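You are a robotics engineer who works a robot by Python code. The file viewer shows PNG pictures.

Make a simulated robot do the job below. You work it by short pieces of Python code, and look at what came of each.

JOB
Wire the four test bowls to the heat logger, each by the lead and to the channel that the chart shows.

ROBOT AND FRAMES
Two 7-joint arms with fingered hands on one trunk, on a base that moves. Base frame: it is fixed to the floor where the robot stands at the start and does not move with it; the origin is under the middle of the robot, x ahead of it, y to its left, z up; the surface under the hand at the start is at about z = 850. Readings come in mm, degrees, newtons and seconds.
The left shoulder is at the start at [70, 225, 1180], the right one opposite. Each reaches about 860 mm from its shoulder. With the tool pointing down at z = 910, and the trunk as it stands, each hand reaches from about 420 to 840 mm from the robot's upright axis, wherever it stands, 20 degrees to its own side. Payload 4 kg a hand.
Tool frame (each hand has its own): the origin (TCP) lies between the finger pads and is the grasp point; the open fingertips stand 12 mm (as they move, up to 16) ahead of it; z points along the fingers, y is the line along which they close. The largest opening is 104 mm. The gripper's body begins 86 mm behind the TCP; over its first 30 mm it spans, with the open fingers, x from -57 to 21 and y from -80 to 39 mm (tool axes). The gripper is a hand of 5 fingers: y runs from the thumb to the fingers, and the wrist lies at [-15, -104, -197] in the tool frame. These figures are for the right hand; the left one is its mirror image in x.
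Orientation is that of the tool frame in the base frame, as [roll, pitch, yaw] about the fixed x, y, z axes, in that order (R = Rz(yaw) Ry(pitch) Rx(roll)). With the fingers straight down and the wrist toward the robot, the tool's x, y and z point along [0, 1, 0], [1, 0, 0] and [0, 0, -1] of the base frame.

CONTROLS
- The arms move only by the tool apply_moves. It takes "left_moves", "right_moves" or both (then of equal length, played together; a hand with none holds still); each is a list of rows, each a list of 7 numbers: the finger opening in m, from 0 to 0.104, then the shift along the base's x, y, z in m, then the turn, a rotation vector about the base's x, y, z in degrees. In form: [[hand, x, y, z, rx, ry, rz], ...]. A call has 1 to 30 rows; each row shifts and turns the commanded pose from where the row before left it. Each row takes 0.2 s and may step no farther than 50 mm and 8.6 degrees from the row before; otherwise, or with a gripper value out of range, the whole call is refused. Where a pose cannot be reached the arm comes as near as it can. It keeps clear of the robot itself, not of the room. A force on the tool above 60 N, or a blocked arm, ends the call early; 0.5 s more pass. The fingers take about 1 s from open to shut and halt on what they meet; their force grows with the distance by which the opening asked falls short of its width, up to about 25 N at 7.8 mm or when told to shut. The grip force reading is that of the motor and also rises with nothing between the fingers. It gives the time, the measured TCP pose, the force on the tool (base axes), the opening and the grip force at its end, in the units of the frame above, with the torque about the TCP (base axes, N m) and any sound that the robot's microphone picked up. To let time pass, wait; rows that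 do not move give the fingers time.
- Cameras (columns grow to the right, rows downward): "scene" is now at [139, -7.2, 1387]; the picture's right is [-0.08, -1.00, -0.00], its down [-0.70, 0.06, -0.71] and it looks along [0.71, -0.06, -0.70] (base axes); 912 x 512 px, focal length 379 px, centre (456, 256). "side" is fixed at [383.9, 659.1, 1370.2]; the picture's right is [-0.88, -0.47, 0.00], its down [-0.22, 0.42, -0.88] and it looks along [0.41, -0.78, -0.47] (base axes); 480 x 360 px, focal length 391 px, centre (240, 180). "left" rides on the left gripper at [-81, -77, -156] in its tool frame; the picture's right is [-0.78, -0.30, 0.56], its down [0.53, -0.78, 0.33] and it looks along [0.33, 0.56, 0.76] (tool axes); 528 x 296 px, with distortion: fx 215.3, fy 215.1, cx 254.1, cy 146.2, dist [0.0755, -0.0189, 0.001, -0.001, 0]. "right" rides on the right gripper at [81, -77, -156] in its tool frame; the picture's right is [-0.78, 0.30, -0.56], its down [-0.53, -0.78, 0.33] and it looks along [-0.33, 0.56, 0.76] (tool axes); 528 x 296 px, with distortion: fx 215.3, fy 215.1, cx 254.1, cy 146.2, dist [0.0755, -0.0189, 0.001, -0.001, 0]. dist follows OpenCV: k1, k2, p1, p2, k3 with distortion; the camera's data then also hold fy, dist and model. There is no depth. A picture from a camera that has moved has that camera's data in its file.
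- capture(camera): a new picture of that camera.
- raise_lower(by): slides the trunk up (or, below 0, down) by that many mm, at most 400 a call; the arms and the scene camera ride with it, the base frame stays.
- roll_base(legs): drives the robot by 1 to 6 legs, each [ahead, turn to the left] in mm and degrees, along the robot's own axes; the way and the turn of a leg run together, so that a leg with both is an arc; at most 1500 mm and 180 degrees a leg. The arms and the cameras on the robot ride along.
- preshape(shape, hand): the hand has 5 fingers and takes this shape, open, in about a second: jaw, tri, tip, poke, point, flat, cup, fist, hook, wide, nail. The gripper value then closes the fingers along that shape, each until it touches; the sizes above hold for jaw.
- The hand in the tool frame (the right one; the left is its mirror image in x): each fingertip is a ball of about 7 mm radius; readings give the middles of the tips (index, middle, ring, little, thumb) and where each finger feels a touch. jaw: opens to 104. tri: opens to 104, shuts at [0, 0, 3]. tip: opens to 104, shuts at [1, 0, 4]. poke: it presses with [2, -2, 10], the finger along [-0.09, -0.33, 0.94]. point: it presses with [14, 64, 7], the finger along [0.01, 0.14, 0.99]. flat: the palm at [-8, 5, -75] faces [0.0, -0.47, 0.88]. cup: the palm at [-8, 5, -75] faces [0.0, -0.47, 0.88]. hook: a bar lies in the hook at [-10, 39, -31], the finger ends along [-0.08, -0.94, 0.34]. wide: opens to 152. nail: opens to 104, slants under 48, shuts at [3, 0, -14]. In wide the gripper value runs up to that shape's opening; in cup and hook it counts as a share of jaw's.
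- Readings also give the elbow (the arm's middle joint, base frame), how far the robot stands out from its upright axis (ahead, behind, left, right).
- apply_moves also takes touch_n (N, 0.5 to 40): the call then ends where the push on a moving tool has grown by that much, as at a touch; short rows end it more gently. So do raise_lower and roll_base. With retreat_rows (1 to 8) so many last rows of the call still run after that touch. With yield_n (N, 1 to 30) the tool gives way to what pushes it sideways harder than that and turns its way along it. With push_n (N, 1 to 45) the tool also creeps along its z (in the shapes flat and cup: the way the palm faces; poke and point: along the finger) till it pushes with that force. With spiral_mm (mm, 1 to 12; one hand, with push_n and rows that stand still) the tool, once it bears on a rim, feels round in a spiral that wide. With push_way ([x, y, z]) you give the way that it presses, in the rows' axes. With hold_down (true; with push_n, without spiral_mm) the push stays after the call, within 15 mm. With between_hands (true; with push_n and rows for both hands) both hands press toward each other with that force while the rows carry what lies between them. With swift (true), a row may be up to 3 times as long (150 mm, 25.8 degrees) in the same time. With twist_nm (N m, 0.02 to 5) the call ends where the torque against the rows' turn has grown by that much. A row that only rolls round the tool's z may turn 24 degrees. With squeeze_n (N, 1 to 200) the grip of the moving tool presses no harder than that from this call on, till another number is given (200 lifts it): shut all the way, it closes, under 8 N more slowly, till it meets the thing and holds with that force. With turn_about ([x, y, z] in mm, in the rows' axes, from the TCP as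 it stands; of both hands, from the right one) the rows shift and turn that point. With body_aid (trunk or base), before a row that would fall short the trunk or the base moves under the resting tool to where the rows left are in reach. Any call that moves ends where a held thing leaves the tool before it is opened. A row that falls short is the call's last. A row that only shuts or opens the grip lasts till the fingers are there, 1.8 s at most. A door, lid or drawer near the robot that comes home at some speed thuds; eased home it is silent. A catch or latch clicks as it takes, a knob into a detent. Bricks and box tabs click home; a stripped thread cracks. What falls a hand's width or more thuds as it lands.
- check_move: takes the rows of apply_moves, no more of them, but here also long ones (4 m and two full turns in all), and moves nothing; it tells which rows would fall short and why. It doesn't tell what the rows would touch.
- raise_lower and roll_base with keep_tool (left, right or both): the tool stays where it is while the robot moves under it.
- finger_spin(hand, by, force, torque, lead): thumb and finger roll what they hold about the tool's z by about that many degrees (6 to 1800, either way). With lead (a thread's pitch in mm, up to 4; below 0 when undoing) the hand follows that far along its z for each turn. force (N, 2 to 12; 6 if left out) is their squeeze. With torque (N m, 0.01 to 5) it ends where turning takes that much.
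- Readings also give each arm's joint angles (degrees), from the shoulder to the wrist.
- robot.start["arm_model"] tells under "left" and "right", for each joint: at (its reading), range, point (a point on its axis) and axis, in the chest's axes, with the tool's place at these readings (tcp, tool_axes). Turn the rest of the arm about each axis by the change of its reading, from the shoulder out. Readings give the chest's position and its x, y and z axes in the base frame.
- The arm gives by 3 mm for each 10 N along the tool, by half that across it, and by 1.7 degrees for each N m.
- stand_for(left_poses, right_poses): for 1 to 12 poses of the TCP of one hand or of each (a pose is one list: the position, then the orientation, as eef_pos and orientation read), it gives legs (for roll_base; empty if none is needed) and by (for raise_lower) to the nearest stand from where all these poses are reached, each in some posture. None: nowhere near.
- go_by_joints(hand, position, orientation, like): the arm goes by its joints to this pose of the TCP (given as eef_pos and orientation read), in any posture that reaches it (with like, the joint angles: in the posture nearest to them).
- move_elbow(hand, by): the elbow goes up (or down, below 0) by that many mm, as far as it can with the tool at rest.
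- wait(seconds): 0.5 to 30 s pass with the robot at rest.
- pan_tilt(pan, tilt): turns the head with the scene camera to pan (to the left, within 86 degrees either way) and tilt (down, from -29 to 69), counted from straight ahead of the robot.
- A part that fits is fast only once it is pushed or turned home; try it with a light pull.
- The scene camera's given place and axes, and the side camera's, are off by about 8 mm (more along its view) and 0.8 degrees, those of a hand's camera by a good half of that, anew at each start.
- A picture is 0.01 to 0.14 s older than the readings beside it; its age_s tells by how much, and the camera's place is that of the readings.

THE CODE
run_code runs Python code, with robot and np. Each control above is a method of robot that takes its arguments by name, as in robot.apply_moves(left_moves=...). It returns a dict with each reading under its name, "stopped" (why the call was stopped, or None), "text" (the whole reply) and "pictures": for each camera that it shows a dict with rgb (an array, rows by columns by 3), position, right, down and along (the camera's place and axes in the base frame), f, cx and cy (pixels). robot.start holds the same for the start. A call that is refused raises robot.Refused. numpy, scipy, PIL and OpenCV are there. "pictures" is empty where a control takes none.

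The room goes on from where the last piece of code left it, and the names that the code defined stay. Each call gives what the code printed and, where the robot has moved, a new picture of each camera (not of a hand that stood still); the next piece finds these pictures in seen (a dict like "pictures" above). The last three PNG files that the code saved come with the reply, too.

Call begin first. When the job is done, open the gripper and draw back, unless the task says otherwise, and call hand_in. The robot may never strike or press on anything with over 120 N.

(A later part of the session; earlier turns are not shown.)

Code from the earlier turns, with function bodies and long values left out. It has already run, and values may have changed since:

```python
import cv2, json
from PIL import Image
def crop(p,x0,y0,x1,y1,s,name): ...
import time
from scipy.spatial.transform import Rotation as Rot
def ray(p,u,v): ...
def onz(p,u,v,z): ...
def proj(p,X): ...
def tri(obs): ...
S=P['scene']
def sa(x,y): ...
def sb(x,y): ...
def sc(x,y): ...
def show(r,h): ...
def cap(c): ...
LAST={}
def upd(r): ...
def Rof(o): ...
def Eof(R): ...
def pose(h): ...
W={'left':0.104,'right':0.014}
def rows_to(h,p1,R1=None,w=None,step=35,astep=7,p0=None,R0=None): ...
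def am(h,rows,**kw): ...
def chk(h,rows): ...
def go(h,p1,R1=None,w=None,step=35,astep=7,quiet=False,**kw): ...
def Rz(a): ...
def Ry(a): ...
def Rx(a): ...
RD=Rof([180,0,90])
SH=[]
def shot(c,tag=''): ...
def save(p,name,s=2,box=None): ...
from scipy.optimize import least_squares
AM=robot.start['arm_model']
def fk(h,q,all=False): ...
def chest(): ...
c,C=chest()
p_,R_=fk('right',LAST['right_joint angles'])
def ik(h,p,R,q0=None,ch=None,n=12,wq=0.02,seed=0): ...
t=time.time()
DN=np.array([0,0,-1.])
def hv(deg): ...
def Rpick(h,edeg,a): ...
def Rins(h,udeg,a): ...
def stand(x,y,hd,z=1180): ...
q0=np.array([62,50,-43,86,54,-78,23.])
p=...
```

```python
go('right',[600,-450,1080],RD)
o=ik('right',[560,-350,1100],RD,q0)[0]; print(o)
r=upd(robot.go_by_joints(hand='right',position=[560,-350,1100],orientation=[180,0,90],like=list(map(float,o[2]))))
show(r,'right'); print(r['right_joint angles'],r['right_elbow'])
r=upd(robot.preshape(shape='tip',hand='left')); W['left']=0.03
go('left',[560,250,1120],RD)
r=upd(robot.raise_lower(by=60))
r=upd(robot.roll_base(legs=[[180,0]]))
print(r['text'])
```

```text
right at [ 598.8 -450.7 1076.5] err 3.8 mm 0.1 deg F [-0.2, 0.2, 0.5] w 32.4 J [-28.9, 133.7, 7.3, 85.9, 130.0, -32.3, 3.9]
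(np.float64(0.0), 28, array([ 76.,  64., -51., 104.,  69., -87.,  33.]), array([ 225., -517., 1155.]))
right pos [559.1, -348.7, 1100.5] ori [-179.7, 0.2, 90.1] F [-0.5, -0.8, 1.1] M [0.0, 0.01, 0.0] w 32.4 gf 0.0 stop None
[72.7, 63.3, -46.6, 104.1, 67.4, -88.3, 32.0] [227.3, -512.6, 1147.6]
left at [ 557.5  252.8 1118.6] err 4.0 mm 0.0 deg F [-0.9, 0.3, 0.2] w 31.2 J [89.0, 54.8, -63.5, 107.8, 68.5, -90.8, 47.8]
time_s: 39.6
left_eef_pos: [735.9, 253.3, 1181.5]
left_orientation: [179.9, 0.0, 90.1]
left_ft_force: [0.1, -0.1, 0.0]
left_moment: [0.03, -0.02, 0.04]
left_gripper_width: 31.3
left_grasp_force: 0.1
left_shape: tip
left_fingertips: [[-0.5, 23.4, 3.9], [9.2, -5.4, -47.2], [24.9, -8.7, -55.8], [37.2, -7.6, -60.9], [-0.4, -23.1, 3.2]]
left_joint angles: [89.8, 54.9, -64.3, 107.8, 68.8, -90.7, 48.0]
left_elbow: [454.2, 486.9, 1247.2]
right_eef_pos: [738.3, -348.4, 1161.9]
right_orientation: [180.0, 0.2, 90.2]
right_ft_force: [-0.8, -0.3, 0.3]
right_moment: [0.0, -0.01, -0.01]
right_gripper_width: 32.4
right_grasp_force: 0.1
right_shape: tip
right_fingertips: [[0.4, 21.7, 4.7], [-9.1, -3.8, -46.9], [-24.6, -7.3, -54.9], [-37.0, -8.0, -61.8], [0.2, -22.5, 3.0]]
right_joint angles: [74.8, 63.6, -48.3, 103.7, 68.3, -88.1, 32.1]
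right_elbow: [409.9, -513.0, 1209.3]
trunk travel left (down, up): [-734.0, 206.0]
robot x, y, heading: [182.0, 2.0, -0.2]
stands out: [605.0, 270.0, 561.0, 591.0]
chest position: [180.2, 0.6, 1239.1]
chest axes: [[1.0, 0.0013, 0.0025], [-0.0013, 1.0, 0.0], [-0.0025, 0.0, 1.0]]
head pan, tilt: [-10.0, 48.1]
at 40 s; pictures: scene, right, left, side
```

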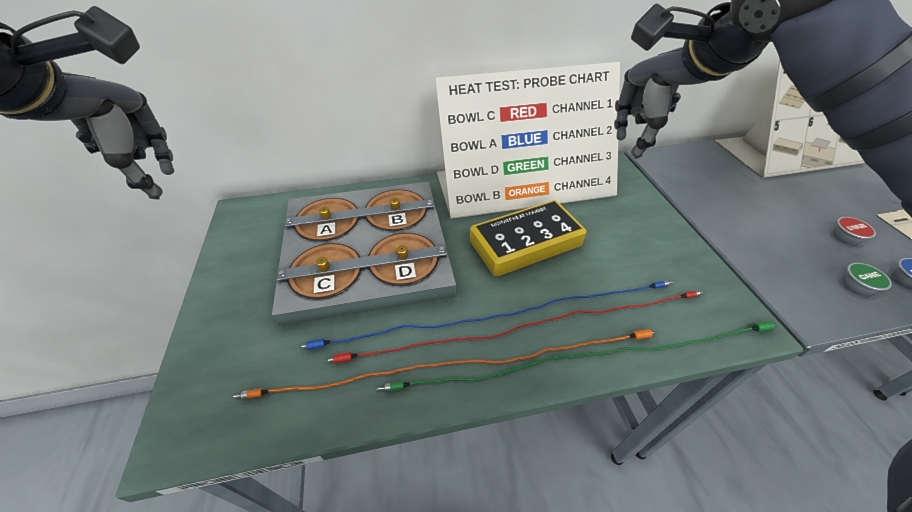

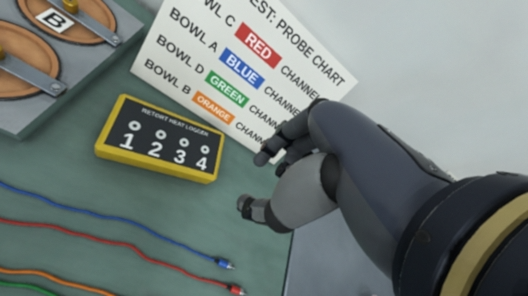

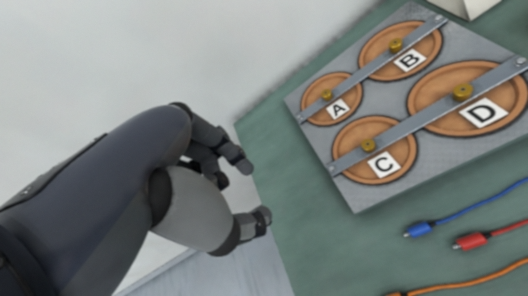

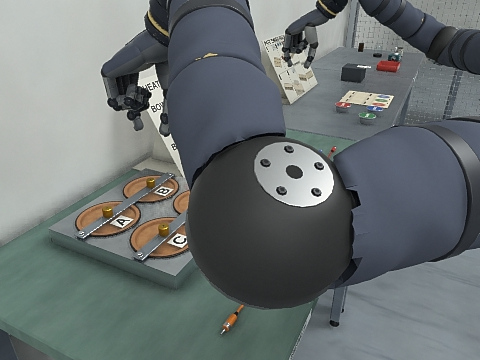

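```python
s1=shot('scene','survey')
for n,a,b in [('TL',(467,51),(436,77)),('TR',(635,46),(619,62)),('BL',(472,180),(450,218)),('BR',(629,170),(617,195))]:
    print(n,*tri([(S,*a),(s1,*b)]))
r0=shot('right','survey'); l0=shot('left','survey')
go('right',[780,-330,1000],RD); r1=shot('right','survey')
go('right',[850,-330,960],RD); r2=shot('right','survey')
save(r1,'a.png',3); save(r2,'b.png',3)
print(LAST['right_elbow'])
```

```text
TL [1135.11 -114.15 1094.54] [0.5, 0.5]
TR [1143.43 -537.12 1093.88] [0.5, 0.5]
BL [ 971.38 -115.25  835.25] [0.2, 0.2]
BR [ 975.98 -535.9   841.66] [0.8, 0.8]
right at [ 783.  -330.6  999.1] err 3.2 mm 0.3 deg F [0.6, 0.1, -0.6] w 32.4 J [57.7, 59.1, -54.3, 99.1, 54.3, -68.9, 35.7]
right at [ 850.3 -329.9  958.6] err 1.4 mm 0.6 deg F [0.2, -0.8, -0.2] w 32.4 J [60.5, 48.5, -57.7, 80.0, 53.0, -62.2, 28.9]
[457.3, -460.0, 1135.5]
at 43 s; pictures: scene, right, side, a.png, b.png
```

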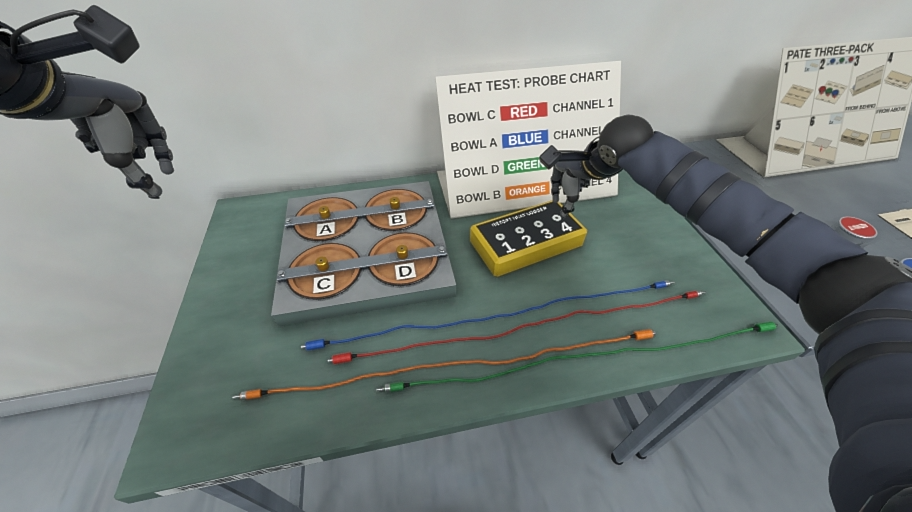

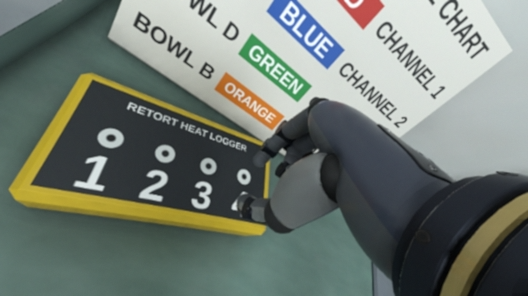

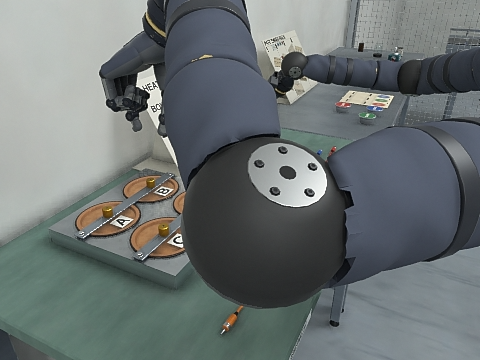

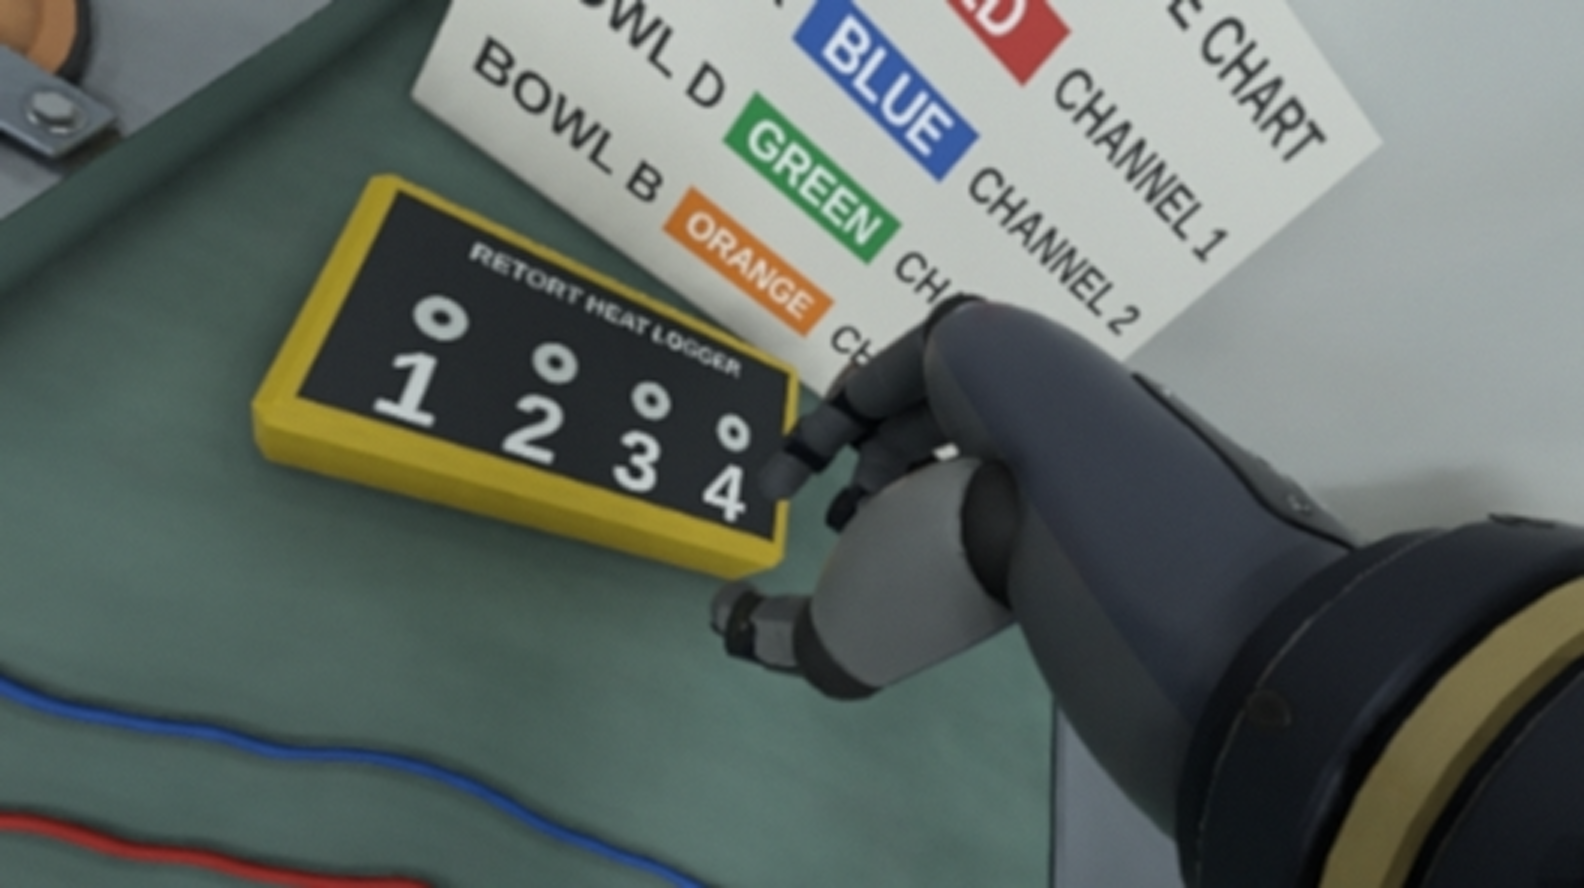

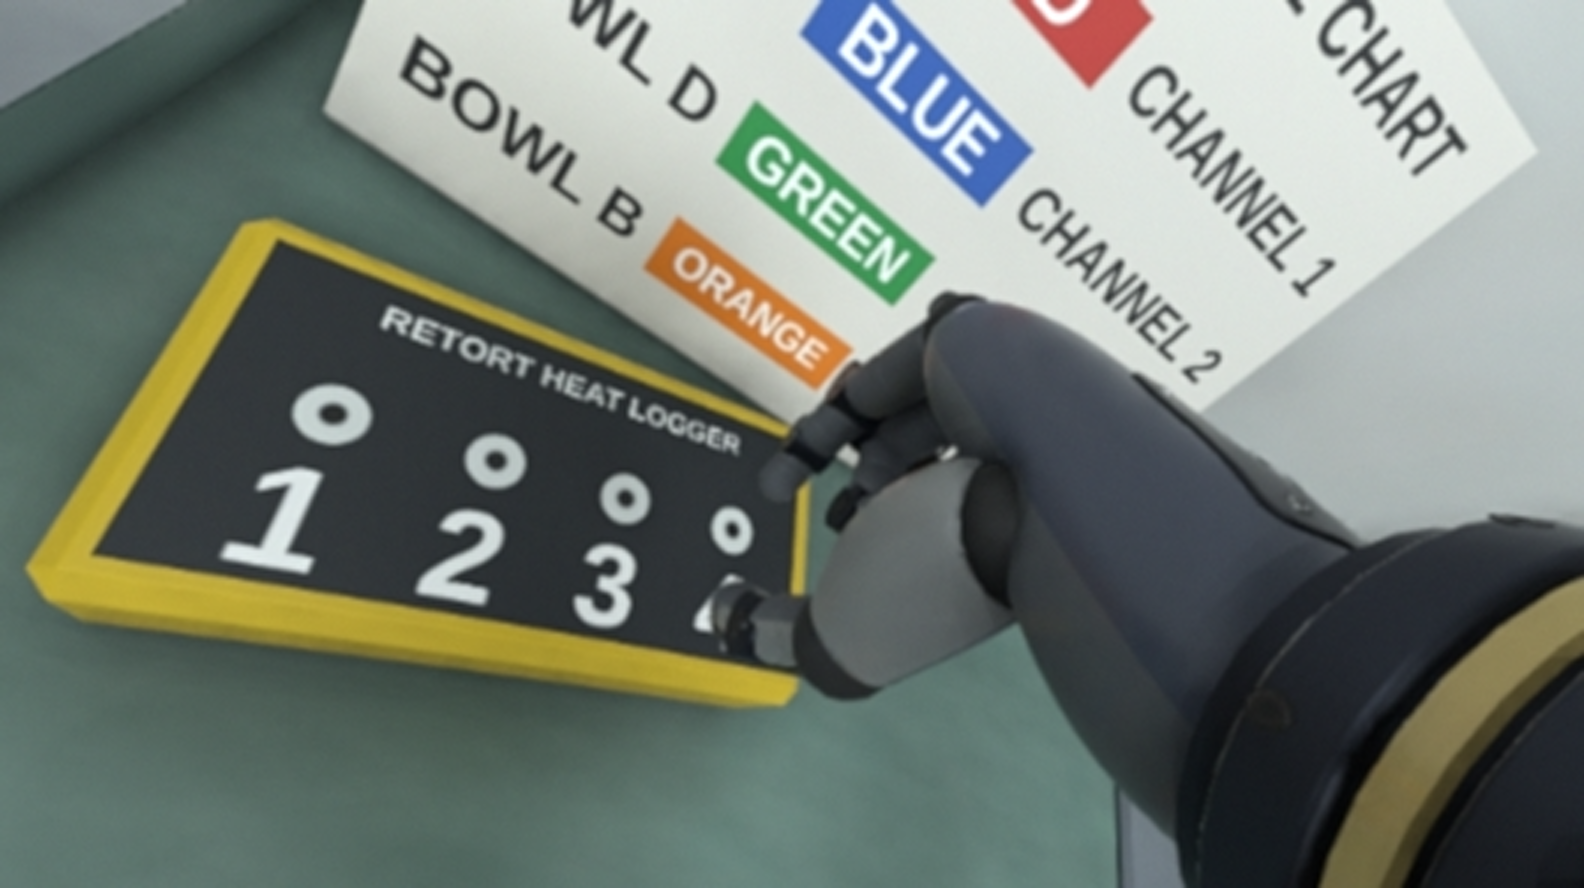

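```python
def gochk(h,p,R=None,**kw):
    rows=rows_to(h,p,R)
    t=chk(h,rows[:30])['text']
    if 'every row is in reach' not in t:
        print('NOT OK',p,t); return None
    return go(h,p,R,**kw)
def sheet(ps,name,s=1.5,cols=2):
    ims=[cv2.resize(p['rgb'],(int(528*s),int(296*s)),interpolation=cv2.INTER_CUBIC) for p in ps]
    while len(ims)%cols: ims.append(np.zeros_like(ims[0]))
    Image.fromarray(np.vstack([np.hstack(ims[i:i+cols]) for i in range(0,len(ims),cols)])).save(name)
RS=[r0,r1,r2]
for p,R in [([830,-340,990],Rz(35)@RD),([840,-280,1000],Rz(-30)@RD),([820,-260,1000],Rins('right',-50,60)),([830,-290,990],Rins('right',-15,50)),([810,-280,1010],Rins('right',15,55)),([790,-330,1000],Ry(-20)@RD)]:
    if gochk('right',p,R):
        robot.wait(seconds=0.5); upd(robot.wait(seconds=0.5)); RS.append(shot('right','survey')); print(LAST['right_elbow'])
sheet(RS[3:],'a.png')
```

```text
right at [ 829.8 -342.1  991. ] err 2.3 mm 0.6 deg F [0.0, -0.4, 0.5] w 32.4 J [62.0, 51.6, -52.5, 73.6, 82.6, -63.7, -22.7]
[450.3, -472.2, 1148.3]
right at [ 839.9 -279.7  998.8] err 1.2 mm 0.2 deg F [-0.7, -0.5, 0.0] w 32.4 J [66.0, 40.2, -60.8, 87.0, 36.3, -87.4, 67.3]
[495.3, -423.8, 1143.3]
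right at [ 820.4 -257.3 1001.7] err 3.2 mm 0.4 deg F [0.5, 0.3, -0.3] w 32.4 J [69.0, 51.6, -72.3, 100.8, 44.2, -59.7, 5.0]
[457.4, -469.7, 1166.3]
right at [ 828.9 -292.   990.2] err 2.3 mm 0.1 deg F [0.6, -0.2, -0.7] w 32.4 J [67.8, 61.4, -75.3, 93.4, 84.1, -33.6, -60.4]
[414.4, -503.3, 1177.6]
right at [ 811.  -279.3 1010.5] err 1.3 mm 0.7 deg F [0.1, -0.5, -0.9] w 32.4 J [68.9, 56.6, -67.8, 77.9, 118.7, -60.9, -108.6]
[436.3, -489.7, 1172.6]
right at [ 790.1 -330.   999.5] err 0.5 mm 0.7 deg F [-0.1, 0.2, 0.0] w 32.4 J [55.4, 68.6, -64.9, 109.3, 31.0, -46.2, 58.3]
[371.5, -523.8, 1169.6]
at 62 s; pictures: scene, right, side, a.png
```

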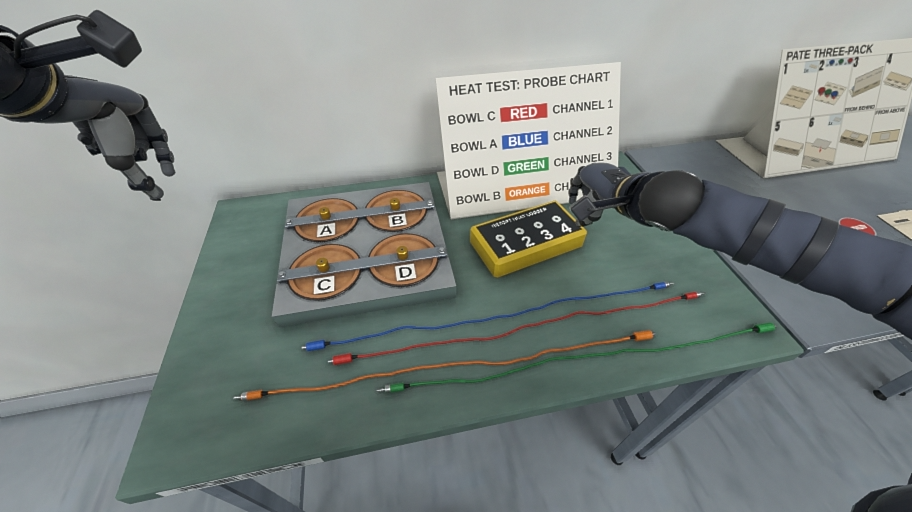

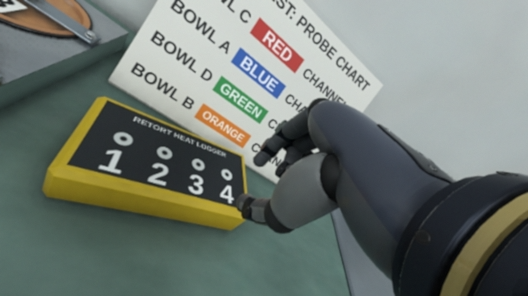

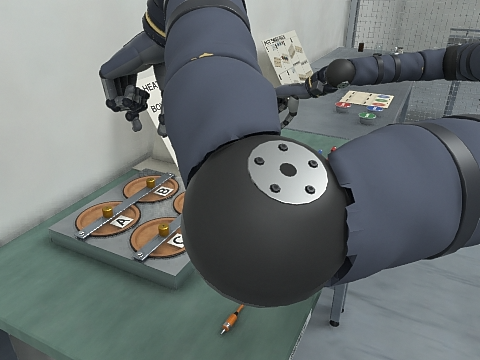

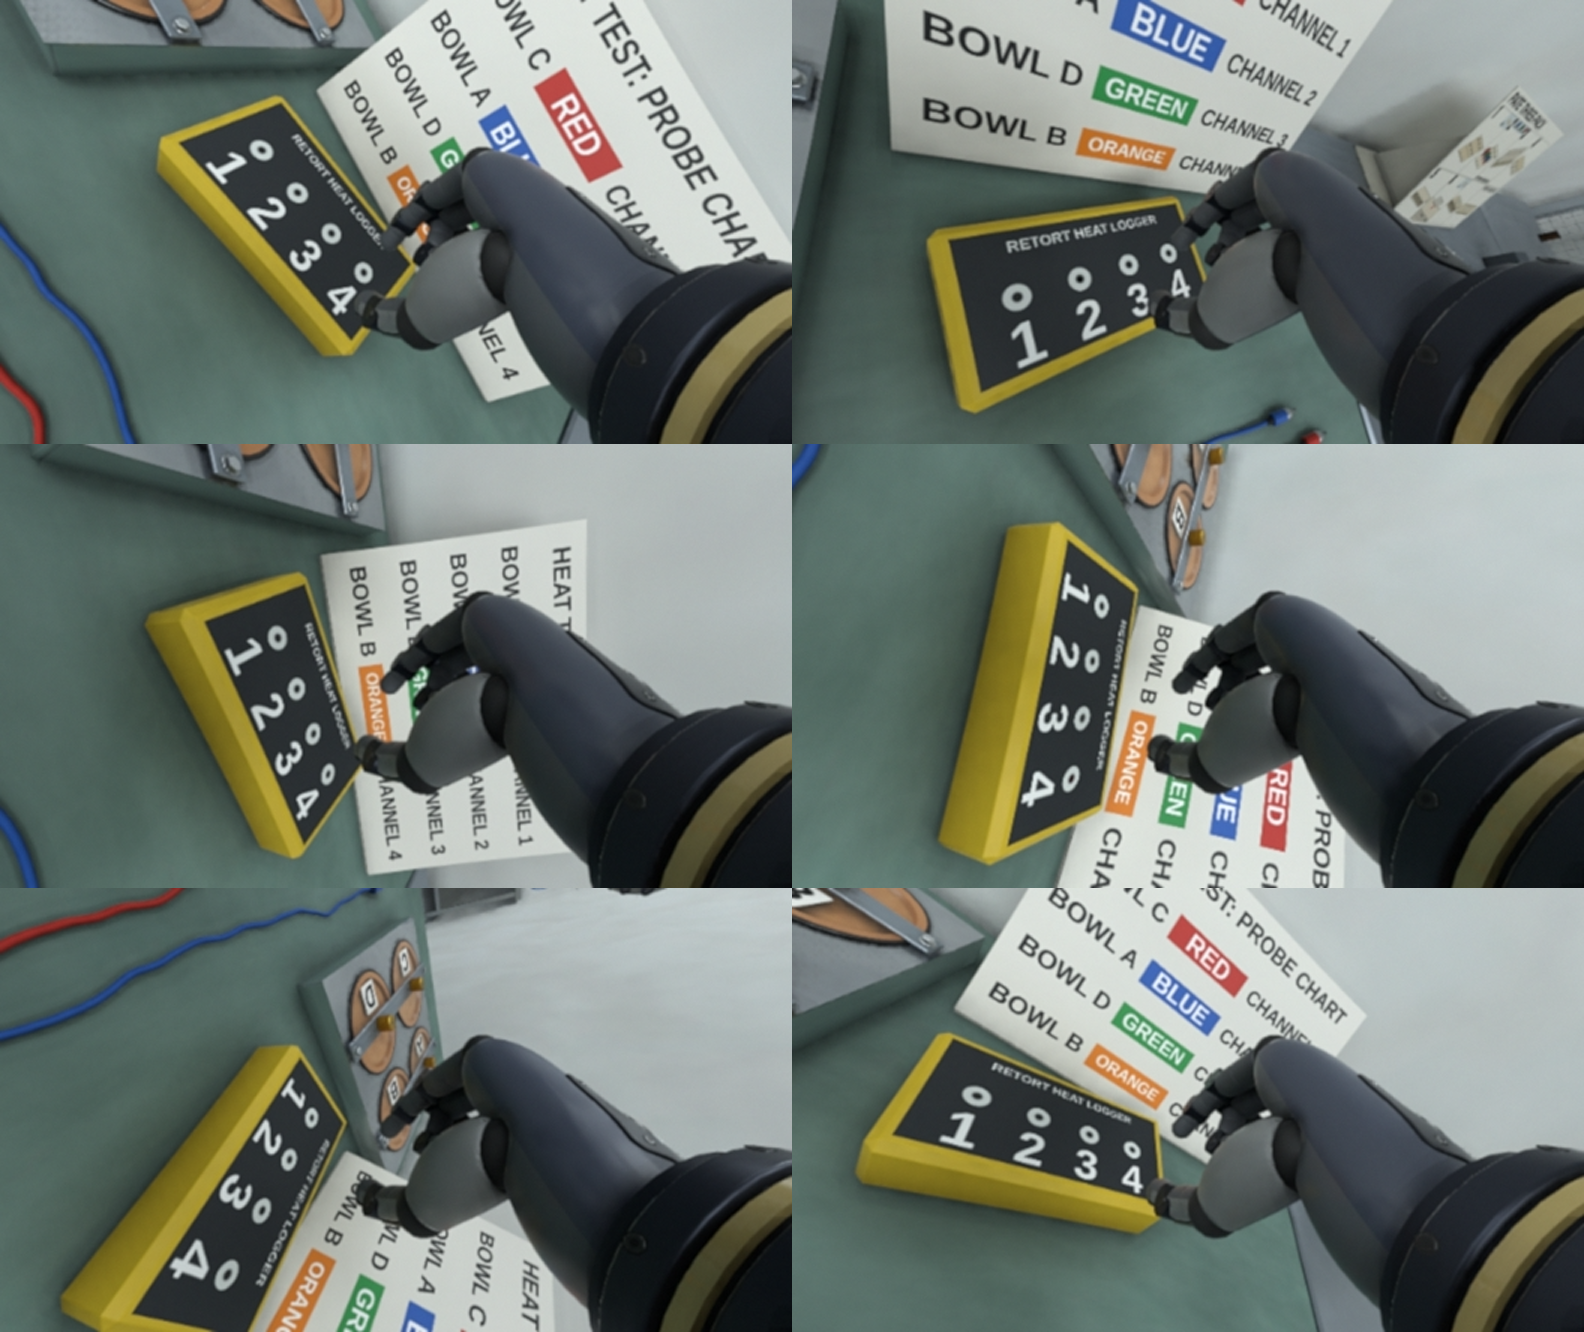

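```python
from scipy import ndimage as ndi
def ring(p,u,v,rad=16):
    g=p['rgb'].astype(float).min(2)
    x0,y0=int(u)-rad,int(v)-rad
    sub=g[max(y0,0):y0+2*rad+1,max(x0,0):x0+2*rad+1]; x0=max(x0,0);y0=max(y0,0)
    s=4; sub=cv2.resize(sub,None,fx=s,fy=s,interpolation=cv2.INTER_CUBIC)
    cu,cv_=(u-x0+.5)*s-.5,(v-y0+.5)*s-.5
    loc=sub[max(0,int(cv_)-6*s):int(cv_)+6*s,max(0,int(cu)-6*s):int(cu)+6*s]
    th=(np.percentile(loc,95)+np.percentile(sub,15))/2
    m=ndi.binary_fill_holes(sub>th); lab,n=ndi.label(m)
    best=None
    for i in range(1,n+1):
        mm=lab==i
        if mm.sum()<15*s*s: continue
        cy,cx=ndi.center_of_mass(mm); d=np.hypot(cx-cu,cy-cv_)
        if best is None or d<best[0]: best=(d,(cx+.5)/s-.5+x0,(cy+.5)/s-.5+y0,mm.sum()/s/s)
    return best[1:]
guess={0:[(135,126),(160,135),(183,143),(204,150)],1:[(146.5,106),(185,121),(217,133),(244,144)],2:[(110.5,138),(165,153),(208,166),(244,176)]}
sh=[[(261,150),(297,193),(331,233),(364,272)],[(1016,297),(1079,279),(1128,264),(1169,253)],[(277,638),(296,688),(313,734),(328,775)],[(1101,605),(1092,660),(1082,717),(1071,779)],[(311,1118),(289,1160),(261,1211),(227,1274)],[(976,1096),(1038,1117),(1089,1134),(1132,1150)]]
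for i,g in enumerate(sh): guess[3+i]=[((x%792)/1.5,(y%444)/1.5) for x,y in g]
OBS=[]  # (pic,name,u,v)
for i,p in enumerate(RS):
    o=[ring(p,*g) for g in guess[i]]
    print(i,np.round(np.array(o),1).tolist(), (p['tR'].T@(p['position']-p['tp'])).round(1))
    for k in range(4): OBS.append((p,'ch%d'%(k+1),o[k][0],o[k][1]))
for k in range(4):
    print(tri([(p,u,v) for p,n,u,v in OBS if n=='ch%d'%(k+1)]))
```

```text
0 [[134.2, 125.3, 88.6], [160.5, 134.1, 74.3], [183.7, 142.0, 63.2], [204.6, 149.1, 55.6]] [  79.7  -77.  -156.2]
1 [[146.4, 105.6, 193.8], [184.6, 120.5, 146.6], [216.6, 133.1, 115.1], [244.0, 143.8, 94.2]] [  79.   -76.4 -155.8]
2 [[110.2, 137.7, 403.9], [164.7, 153.3, 280.1], [208.0, 165.8, 208.8], [243.5, 176.4, 160.6]] [  79.4  -76.5 -155.5]
3 [[173.9, 99.7, 155.7], [197.8, 128.2, 142.6], [220.4, 155.3, 132.9], [241.9, 181.4, 127.9]] [  81.1  -76.9 -154.1]
4 [[149.5, 197.8, 278.6], [191.4, 185.6, 187.7], [224.0, 176.1, 134.9], [250.6, 168.5, 104.2]] [  81.5  -74.3 -154.9]
5 [[184.5, 128.8, 157.8], [197.3, 162.9, 128.6], [208.3, 192.8, 107.9], [218.2, 219.7, 91.9]] [  79.8  -78.4 -154. ]
6 [[205.9, 107.6, 111.4], [199.6, 144.2, 114.4], [192.9, 182.4, 125.0], [185.5, 222.8, 136.4]] [  81.6  -77.5 -155.2]
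7 [[207.2, 152.7, 87.4], [192.2, 180.7, 112.2], [174.0, 214.7, 151.9], [150.7, 257.6, 220.3]] [  81.1  -78.5 -155.3]
8 [[122.7, 138.4, 196.8], [164.1, 152.5, 144.4], [197.9, 164.2, 112.2], [226.3, 174.2, 89.4]] [  79.6  -78.1 -155.4]
(array([ 846.09, -211.13,  904.04]), [3.4, 3.7, 4.0, 0.9, 6.9, 4.8, 7.1, 8.7, 2.6])
(array([ 857.46, -254.46,  903.98]), [3.7, 3.7, 3.6, 1.2, 6.6, 4.6, 7.0, 8.5, 2.9])
(array([ 869.04, -297.75,  903.64]), [3.9, 3.7, 3.3, 1.3, 6.1, 4.4, 6.6, 8.4, 3.2])
(array([ 880.8 , -341.36,  903.06]), [4.1, 3.5, 2.7, 1.6, 5.7, 4.0, 6.1, 8.1, 3.5])
at 62 s; pictures: none, as the robot has not moved
```

```python
CAL={c:np.zeros(6) for c in ['left','right','scene','side']}
def corr(p,cal=None,ex=None):
    cal=CAL[p['cam']] if cal is None else cal
    if ex is not None: cal=cal+ex
    M=np.c_[p['right'],p['down'],p['along']]
    U,_,Vt=np.linalg.svd(M); M=U@Vt
    q={k:v for k,v in p.items()}
    q['position']=p['position']+M@cal[:3]
    M2=M@Rot.from_rotvec(cal[3:],degrees=True).as_matrix()
    q['right'],q['down'],q['along']=M2.T
    return q
PT={}
def ba(OBS,sp=0.8,sa_=0.12,spx=0.35,verbose=True,fixed={}):
    pics=[];idx={}
    for p,n,u,v in OBS:
        if id(p) not in idx: idx[id(p)]=len(pics); pics.append(p)
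    cams=sorted({p['cam'] for p in pics}); names=sorted({n for _,n,_,_ in OBS})
    X0=np.array([PT[n] if n in PT else tri([(corr(p),u,v) for p,m,u,v in OBS if m==n])[0] for n in names])
    by=[[(names.index(n),u,v) for p,n,u,v in OBS if p is q] for q in pics]
    by=[(np.array([b[0] for b in bb]),np.array([b[1:] for b in bb])) for bb in by]
    nc,npt,ni=len(cams),len(names),len(pics)
    def un(x): return x[:6*nc].reshape(-1,6),x[6*nc:6*nc+3*npt].reshape(-1,3),x[6*nc+3*npt:].reshape(-1,6)
    def f(x):
        c,X,E=un(x); r=[]
        for i,p in enumerate(pics):
            r.append(((proj(corr(p,c[cams.index(p['cam'])],E[i]),X[by[i][0]])-by[i][1])/spx).ravel())
        r.append((E/np.array([sp]*3+[sa_]*3)).ravel()); r.append((c/np.array([8]*3+[1.]*3)).ravel())
        return np.concatenate(r)
    x0=np.r_[np.concatenate([CAL[c] for c in cams]),X0.ravel(),np.zeros(6*ni)]
    o=least_squares(f,x0,loss='soft_l1',f_scale=2,max_nfev=30)
    c,X,E=un(o.x); sd=np.sqrt(np.diag(np.linalg.inv(o.jac.T@o.jac))); sc_,sX,_=un(sd)
    for k,n in enumerate(cams): CAL[n]=c[k]; print(n,c[k],'+-',sc_[k])
    for k,n in enumerate(names):
        PT[n]=X[k]
        if verbose: print(n,X[k],'+-',sX[k])
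    for i,p in enumerate(pics):
        rr=proj(corr(p,None,E[i]),X[by[i][0]])-by[i][1]
        if verbose: print(i,p['cam'],'E',E[i],'maxres %.2f'%np.abs(rr).max(),names[by[i][0][np.abs(rr).max(1).argmax()]])
ba(OBS)
```

```text
right [-1.77  5.26 -7.05 -0.33 -0.07  0.4 ] +- [1.98 1.75 2.83 0.39 0.27 0.55]
ch1 [ 843.21 -211.61  898.78] +- [1.13 0.96 1.84]
ch2 [ 854.37 -256.49  898.63] +- [0.93 0.76 1.86]
ch3 [ 865.54 -301.23  898.49] +- [0.92 0.76 1.92]
ch4 [ 876.66 -345.99  898.38] +- [1.1  0.97 2.  ]
0 right E [ 0.05 -0.01 -0.02  0.    0.01  0.  ] maxres 0.06 ch3
1 right E [-0.64 -0.11 -0.1   0.02 -0.08 -0.01] maxres 0.08 ch3
2 right E [-0.03 -0.37  0.23  0.03  0.    0.02] maxres 0.09 ch3
3 right E [ 0.54 -0.14  0.02  0.01  0.06  0.02] maxres 0.12 ch1
4 right E [ 0.15  0.97 -0.29 -0.1   0.02 -0.03] maxres 0.09 ch1
5 right E [ 0.35 -0.08  0.08  0.01  0.04 -0.  ] maxres 0.10 ch3
6 right E [-0.37  0.31 -0.01 -0.03 -0.04 -0.01] maxres 0.06 ch1
7 right E [-0.26 -0.2  -0.17  0.02 -0.04  0.01] maxres 0.07 ch1
8 right E [ 0.17 -0.19  0.2   0.03  0.02  0.  ] maxres 0.10 ch4
at 62 s; pictures: none, as the robot has not moved
```

```python
go('right',[720,-420,1080],RD)
LS=[l0]
print(ik('left',[850,170,980],RD,np.array(LAST['left_joint angles']))[0])
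for p,R in [([850,190,1050],RD),([870,170,960],RD),([960,190,960],RD),([900,130,970],Rz(-35)@RD),([900,200,990],Rins('left',40,60)),([880,150,1000],Rins('left',0,55)),([860,130,1010],Rins('left',-20,60))]:
    if gochk('left',p,R):
        upd(robot.wait(seconds=0.5)); LS.append(shot('left','survey')); print(LAST['left_elbow'])
sheet(LS,'a.png')
```

```text
right at [ 719.9 -419.8 1077.6] err 2.4 mm 0.3 deg F [-0.6, -0.3, -0.3] w 32.1 J [69.2, 78.8, -60.1, 104.9, 72.5, -66.8, 27.0]
(np.float64(0.0), 47, array([ 74.,  35., -77.,  84.,  48., -68.,  52.]), array([ 521.,  400., 1168.]))
left at [ 849.6  188.9 1047.7] err 2.6 mm 0.1 deg F [0.0, 0.1, 1.0] w 31.3 J [78.4, 37.5, -71.4, 86.3, 53.2, -75.0, 47.4]
[519.4, 413.6, 1189.2]
left at [870.8 170.8 961.3] err 1.7 mm 0.1 deg F [0.8, -0.3, 0.1] w 31.3 J [72.3, 32.3, -75.3, 77.9, 47.3, -65.6, 49.1]
[529.4, 387.9, 1155.7]
left at [959.5 190.3 961.5] err 1.6 mm 0.1 deg F [-0.5, -0.2, 0.0] w 31.3 J [76.1, 17.5, -71.9, 42.3, 54.6, -55.7, 27.9]
[564.3, 304.0, 1166.6]
left at [898.5 130.6 971.3] err 2.1 mm 0.4 deg F [0.2, -0.2, 0.5] w 31.3 J [72.8, 24.7, -68.7, 59.2, 72.7, -56.5, -5.3]
[548.8, 347.5, 1156.5]
left at [901.2 199.9 989.1] err 1.5 mm 0.2 deg F [0.2, 0.0, 0.3] w 31.3 J [74.3, 36.7, -77.1, 78.0, 54.7, -49.1, -12.2]
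[516.9, 405.3, 1167.8]
left at [879.8 147.6 999.5] err 2.5 mm 0.3 deg F [-0.6, 0.3, 0.5] w 31.3 J [72.4, 37.7, -72.4, 74.4, 94.3, -46.6, -75.6]
[514.6, 414.4, 1160.7]
left at [ 860.2  132.5 1010.6] err 2.6 mm 0.4 deg F [0.9, 0.4, 0.2] w 31.3 J [74.0, 31.5, -67.5, 62.0, 108.2, -66.9, -99.7]
[533.9, 382.6, 1168.7]
at 76 s; pictures: scene, right, left, side, a.png
```

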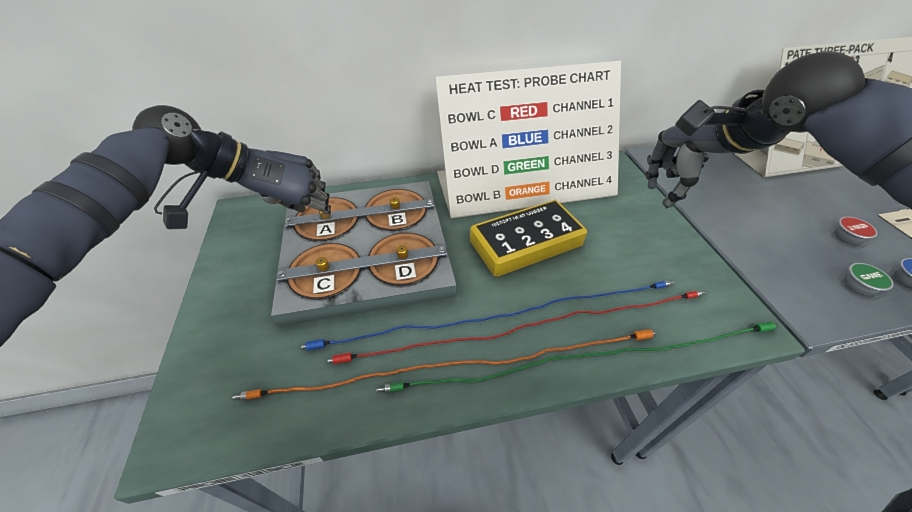

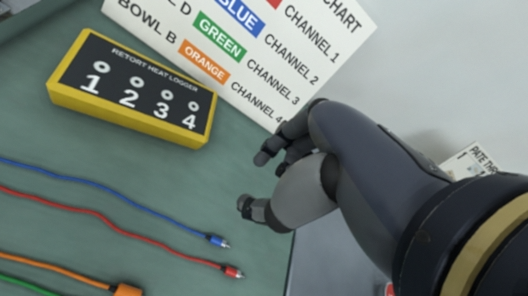

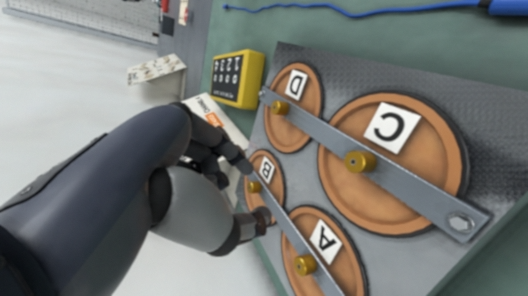

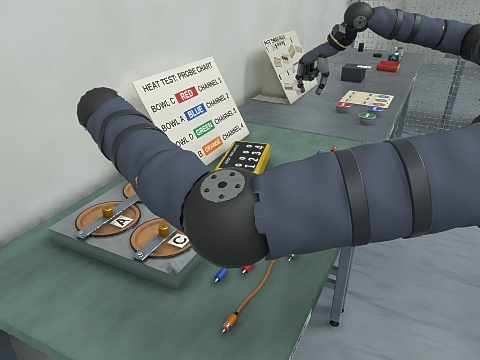

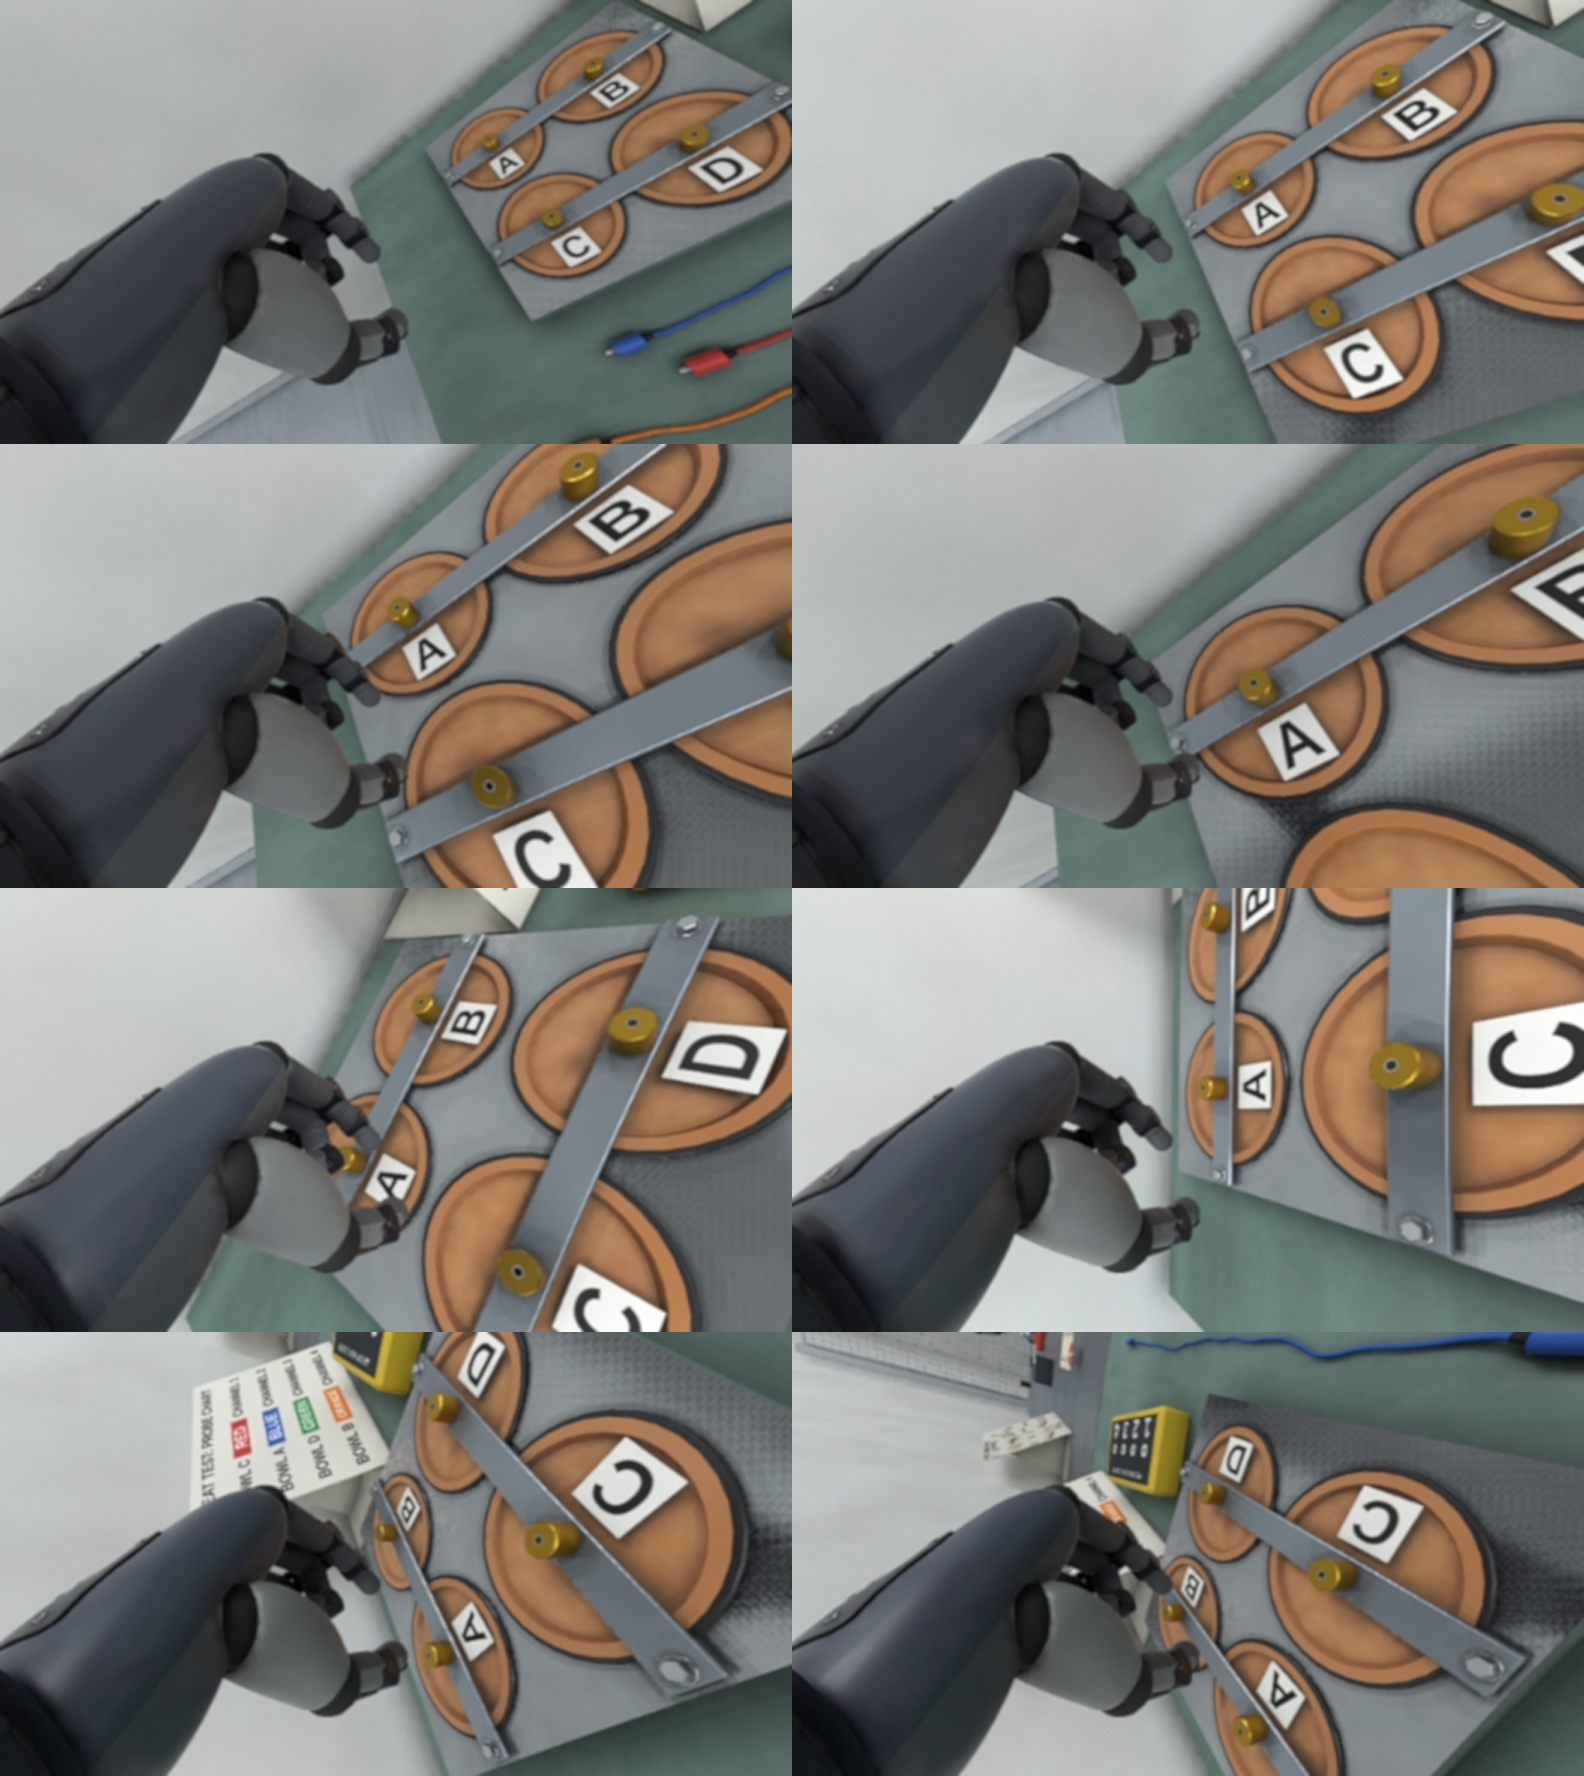

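```python
def hole(p,u,v,rad=2.0):
    im=p['rgb'].astype(float); c=im[...,0]*.6+im[...,1]*.4-im[...,2]*0.5
    s=6; R=8; x0,y0=int(round(u))-R,int(round(v))-R
    sub=cv2.getRectSubPix(c.astype(np.float32),(2*R+1,2*R+1),(float(x0+R),float(y0+R)))
    sub=cv2.resize(sub,None,fx=s,fy=s,interpolation=cv2.INTER_CUBIC)
    sm=ndi.gaussian_filter(sub,s*0.5)-ndi.gaussian_filter(sub,s*1.3)
    yy,xx=np.mgrid[:sub.shape[0],:sub.shape[1]]; X=(xx+.5)/s-.5+x0;Y=(yy+.5)/s-.5+y0
    sm[np.hypot(X-u,Y-v)>rad]=1e9
    k=np.unravel_index(sm.argmin(),sm.shape); return X[k],Y[k]
def tiles(items,name,R=14,s=7,cols=8):
    ims=[]
    for p,n,u,v in items:
        t=cv2.getRectSubPix(p['rgb'],(2*R+1,2*R+1),(float(u),float(v)))
        t=cv2.resize(t,None,fx=s,fy=s,interpolation=cv2.INTER_CUBIC); c=t.shape[0]//2
        cv2.drawMarker(t,(c,c),(255,0,255),cv2.MARKER_CROSS,9,1); cv2.putText(t,n,(3,14),0,.5,(255,255,255),1); ims.append(t)
    while len(ims)%cols: ims.append(np.zeros_like(ims[0]))
    Image.fromarray(np.vstack([np.hstack(ims[i:i+cols]) for i in range(0,len(ims),cols)])).save(name)
gl=[dict(A=(489,141),B=(593,65),C=(552,217),D=(694,134)),dict(A=(1241,179),B=(1385,75),C=(1323,311),D=(1559,198)),dict(A=(399,609),B=(577,465),C=(489,786)),dict(A=(1254,684),B=(1526,514)),
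dict(B=(421,1002),C=(517,1272),D=(632,1023)),dict(A=(1207,1087),B=(1210,913),C=(1390,1065)),dict(A=(433,1654),C=(538,1539),D=(436,1405)),dict(A=(1243,1728),C=(1322,1574),D=(1207,1492))]
OL=[]
for p,g in zip(LS,gl):
    for n,(x,y) in g.items():
        OL.append((p,n,*hole(p,((x%792)+.5)/1.5-.5,((y%444)+.5)/1.5-.5,1.5)))
tiles(OL,'a.png')
s2=shot('scene','survey'); l8=shot('left'); r9=shot('right')
save(s2,'b.png',4,(260,170,620,330))
```

```text
at 76 s; pictures: a.png, b.png
```

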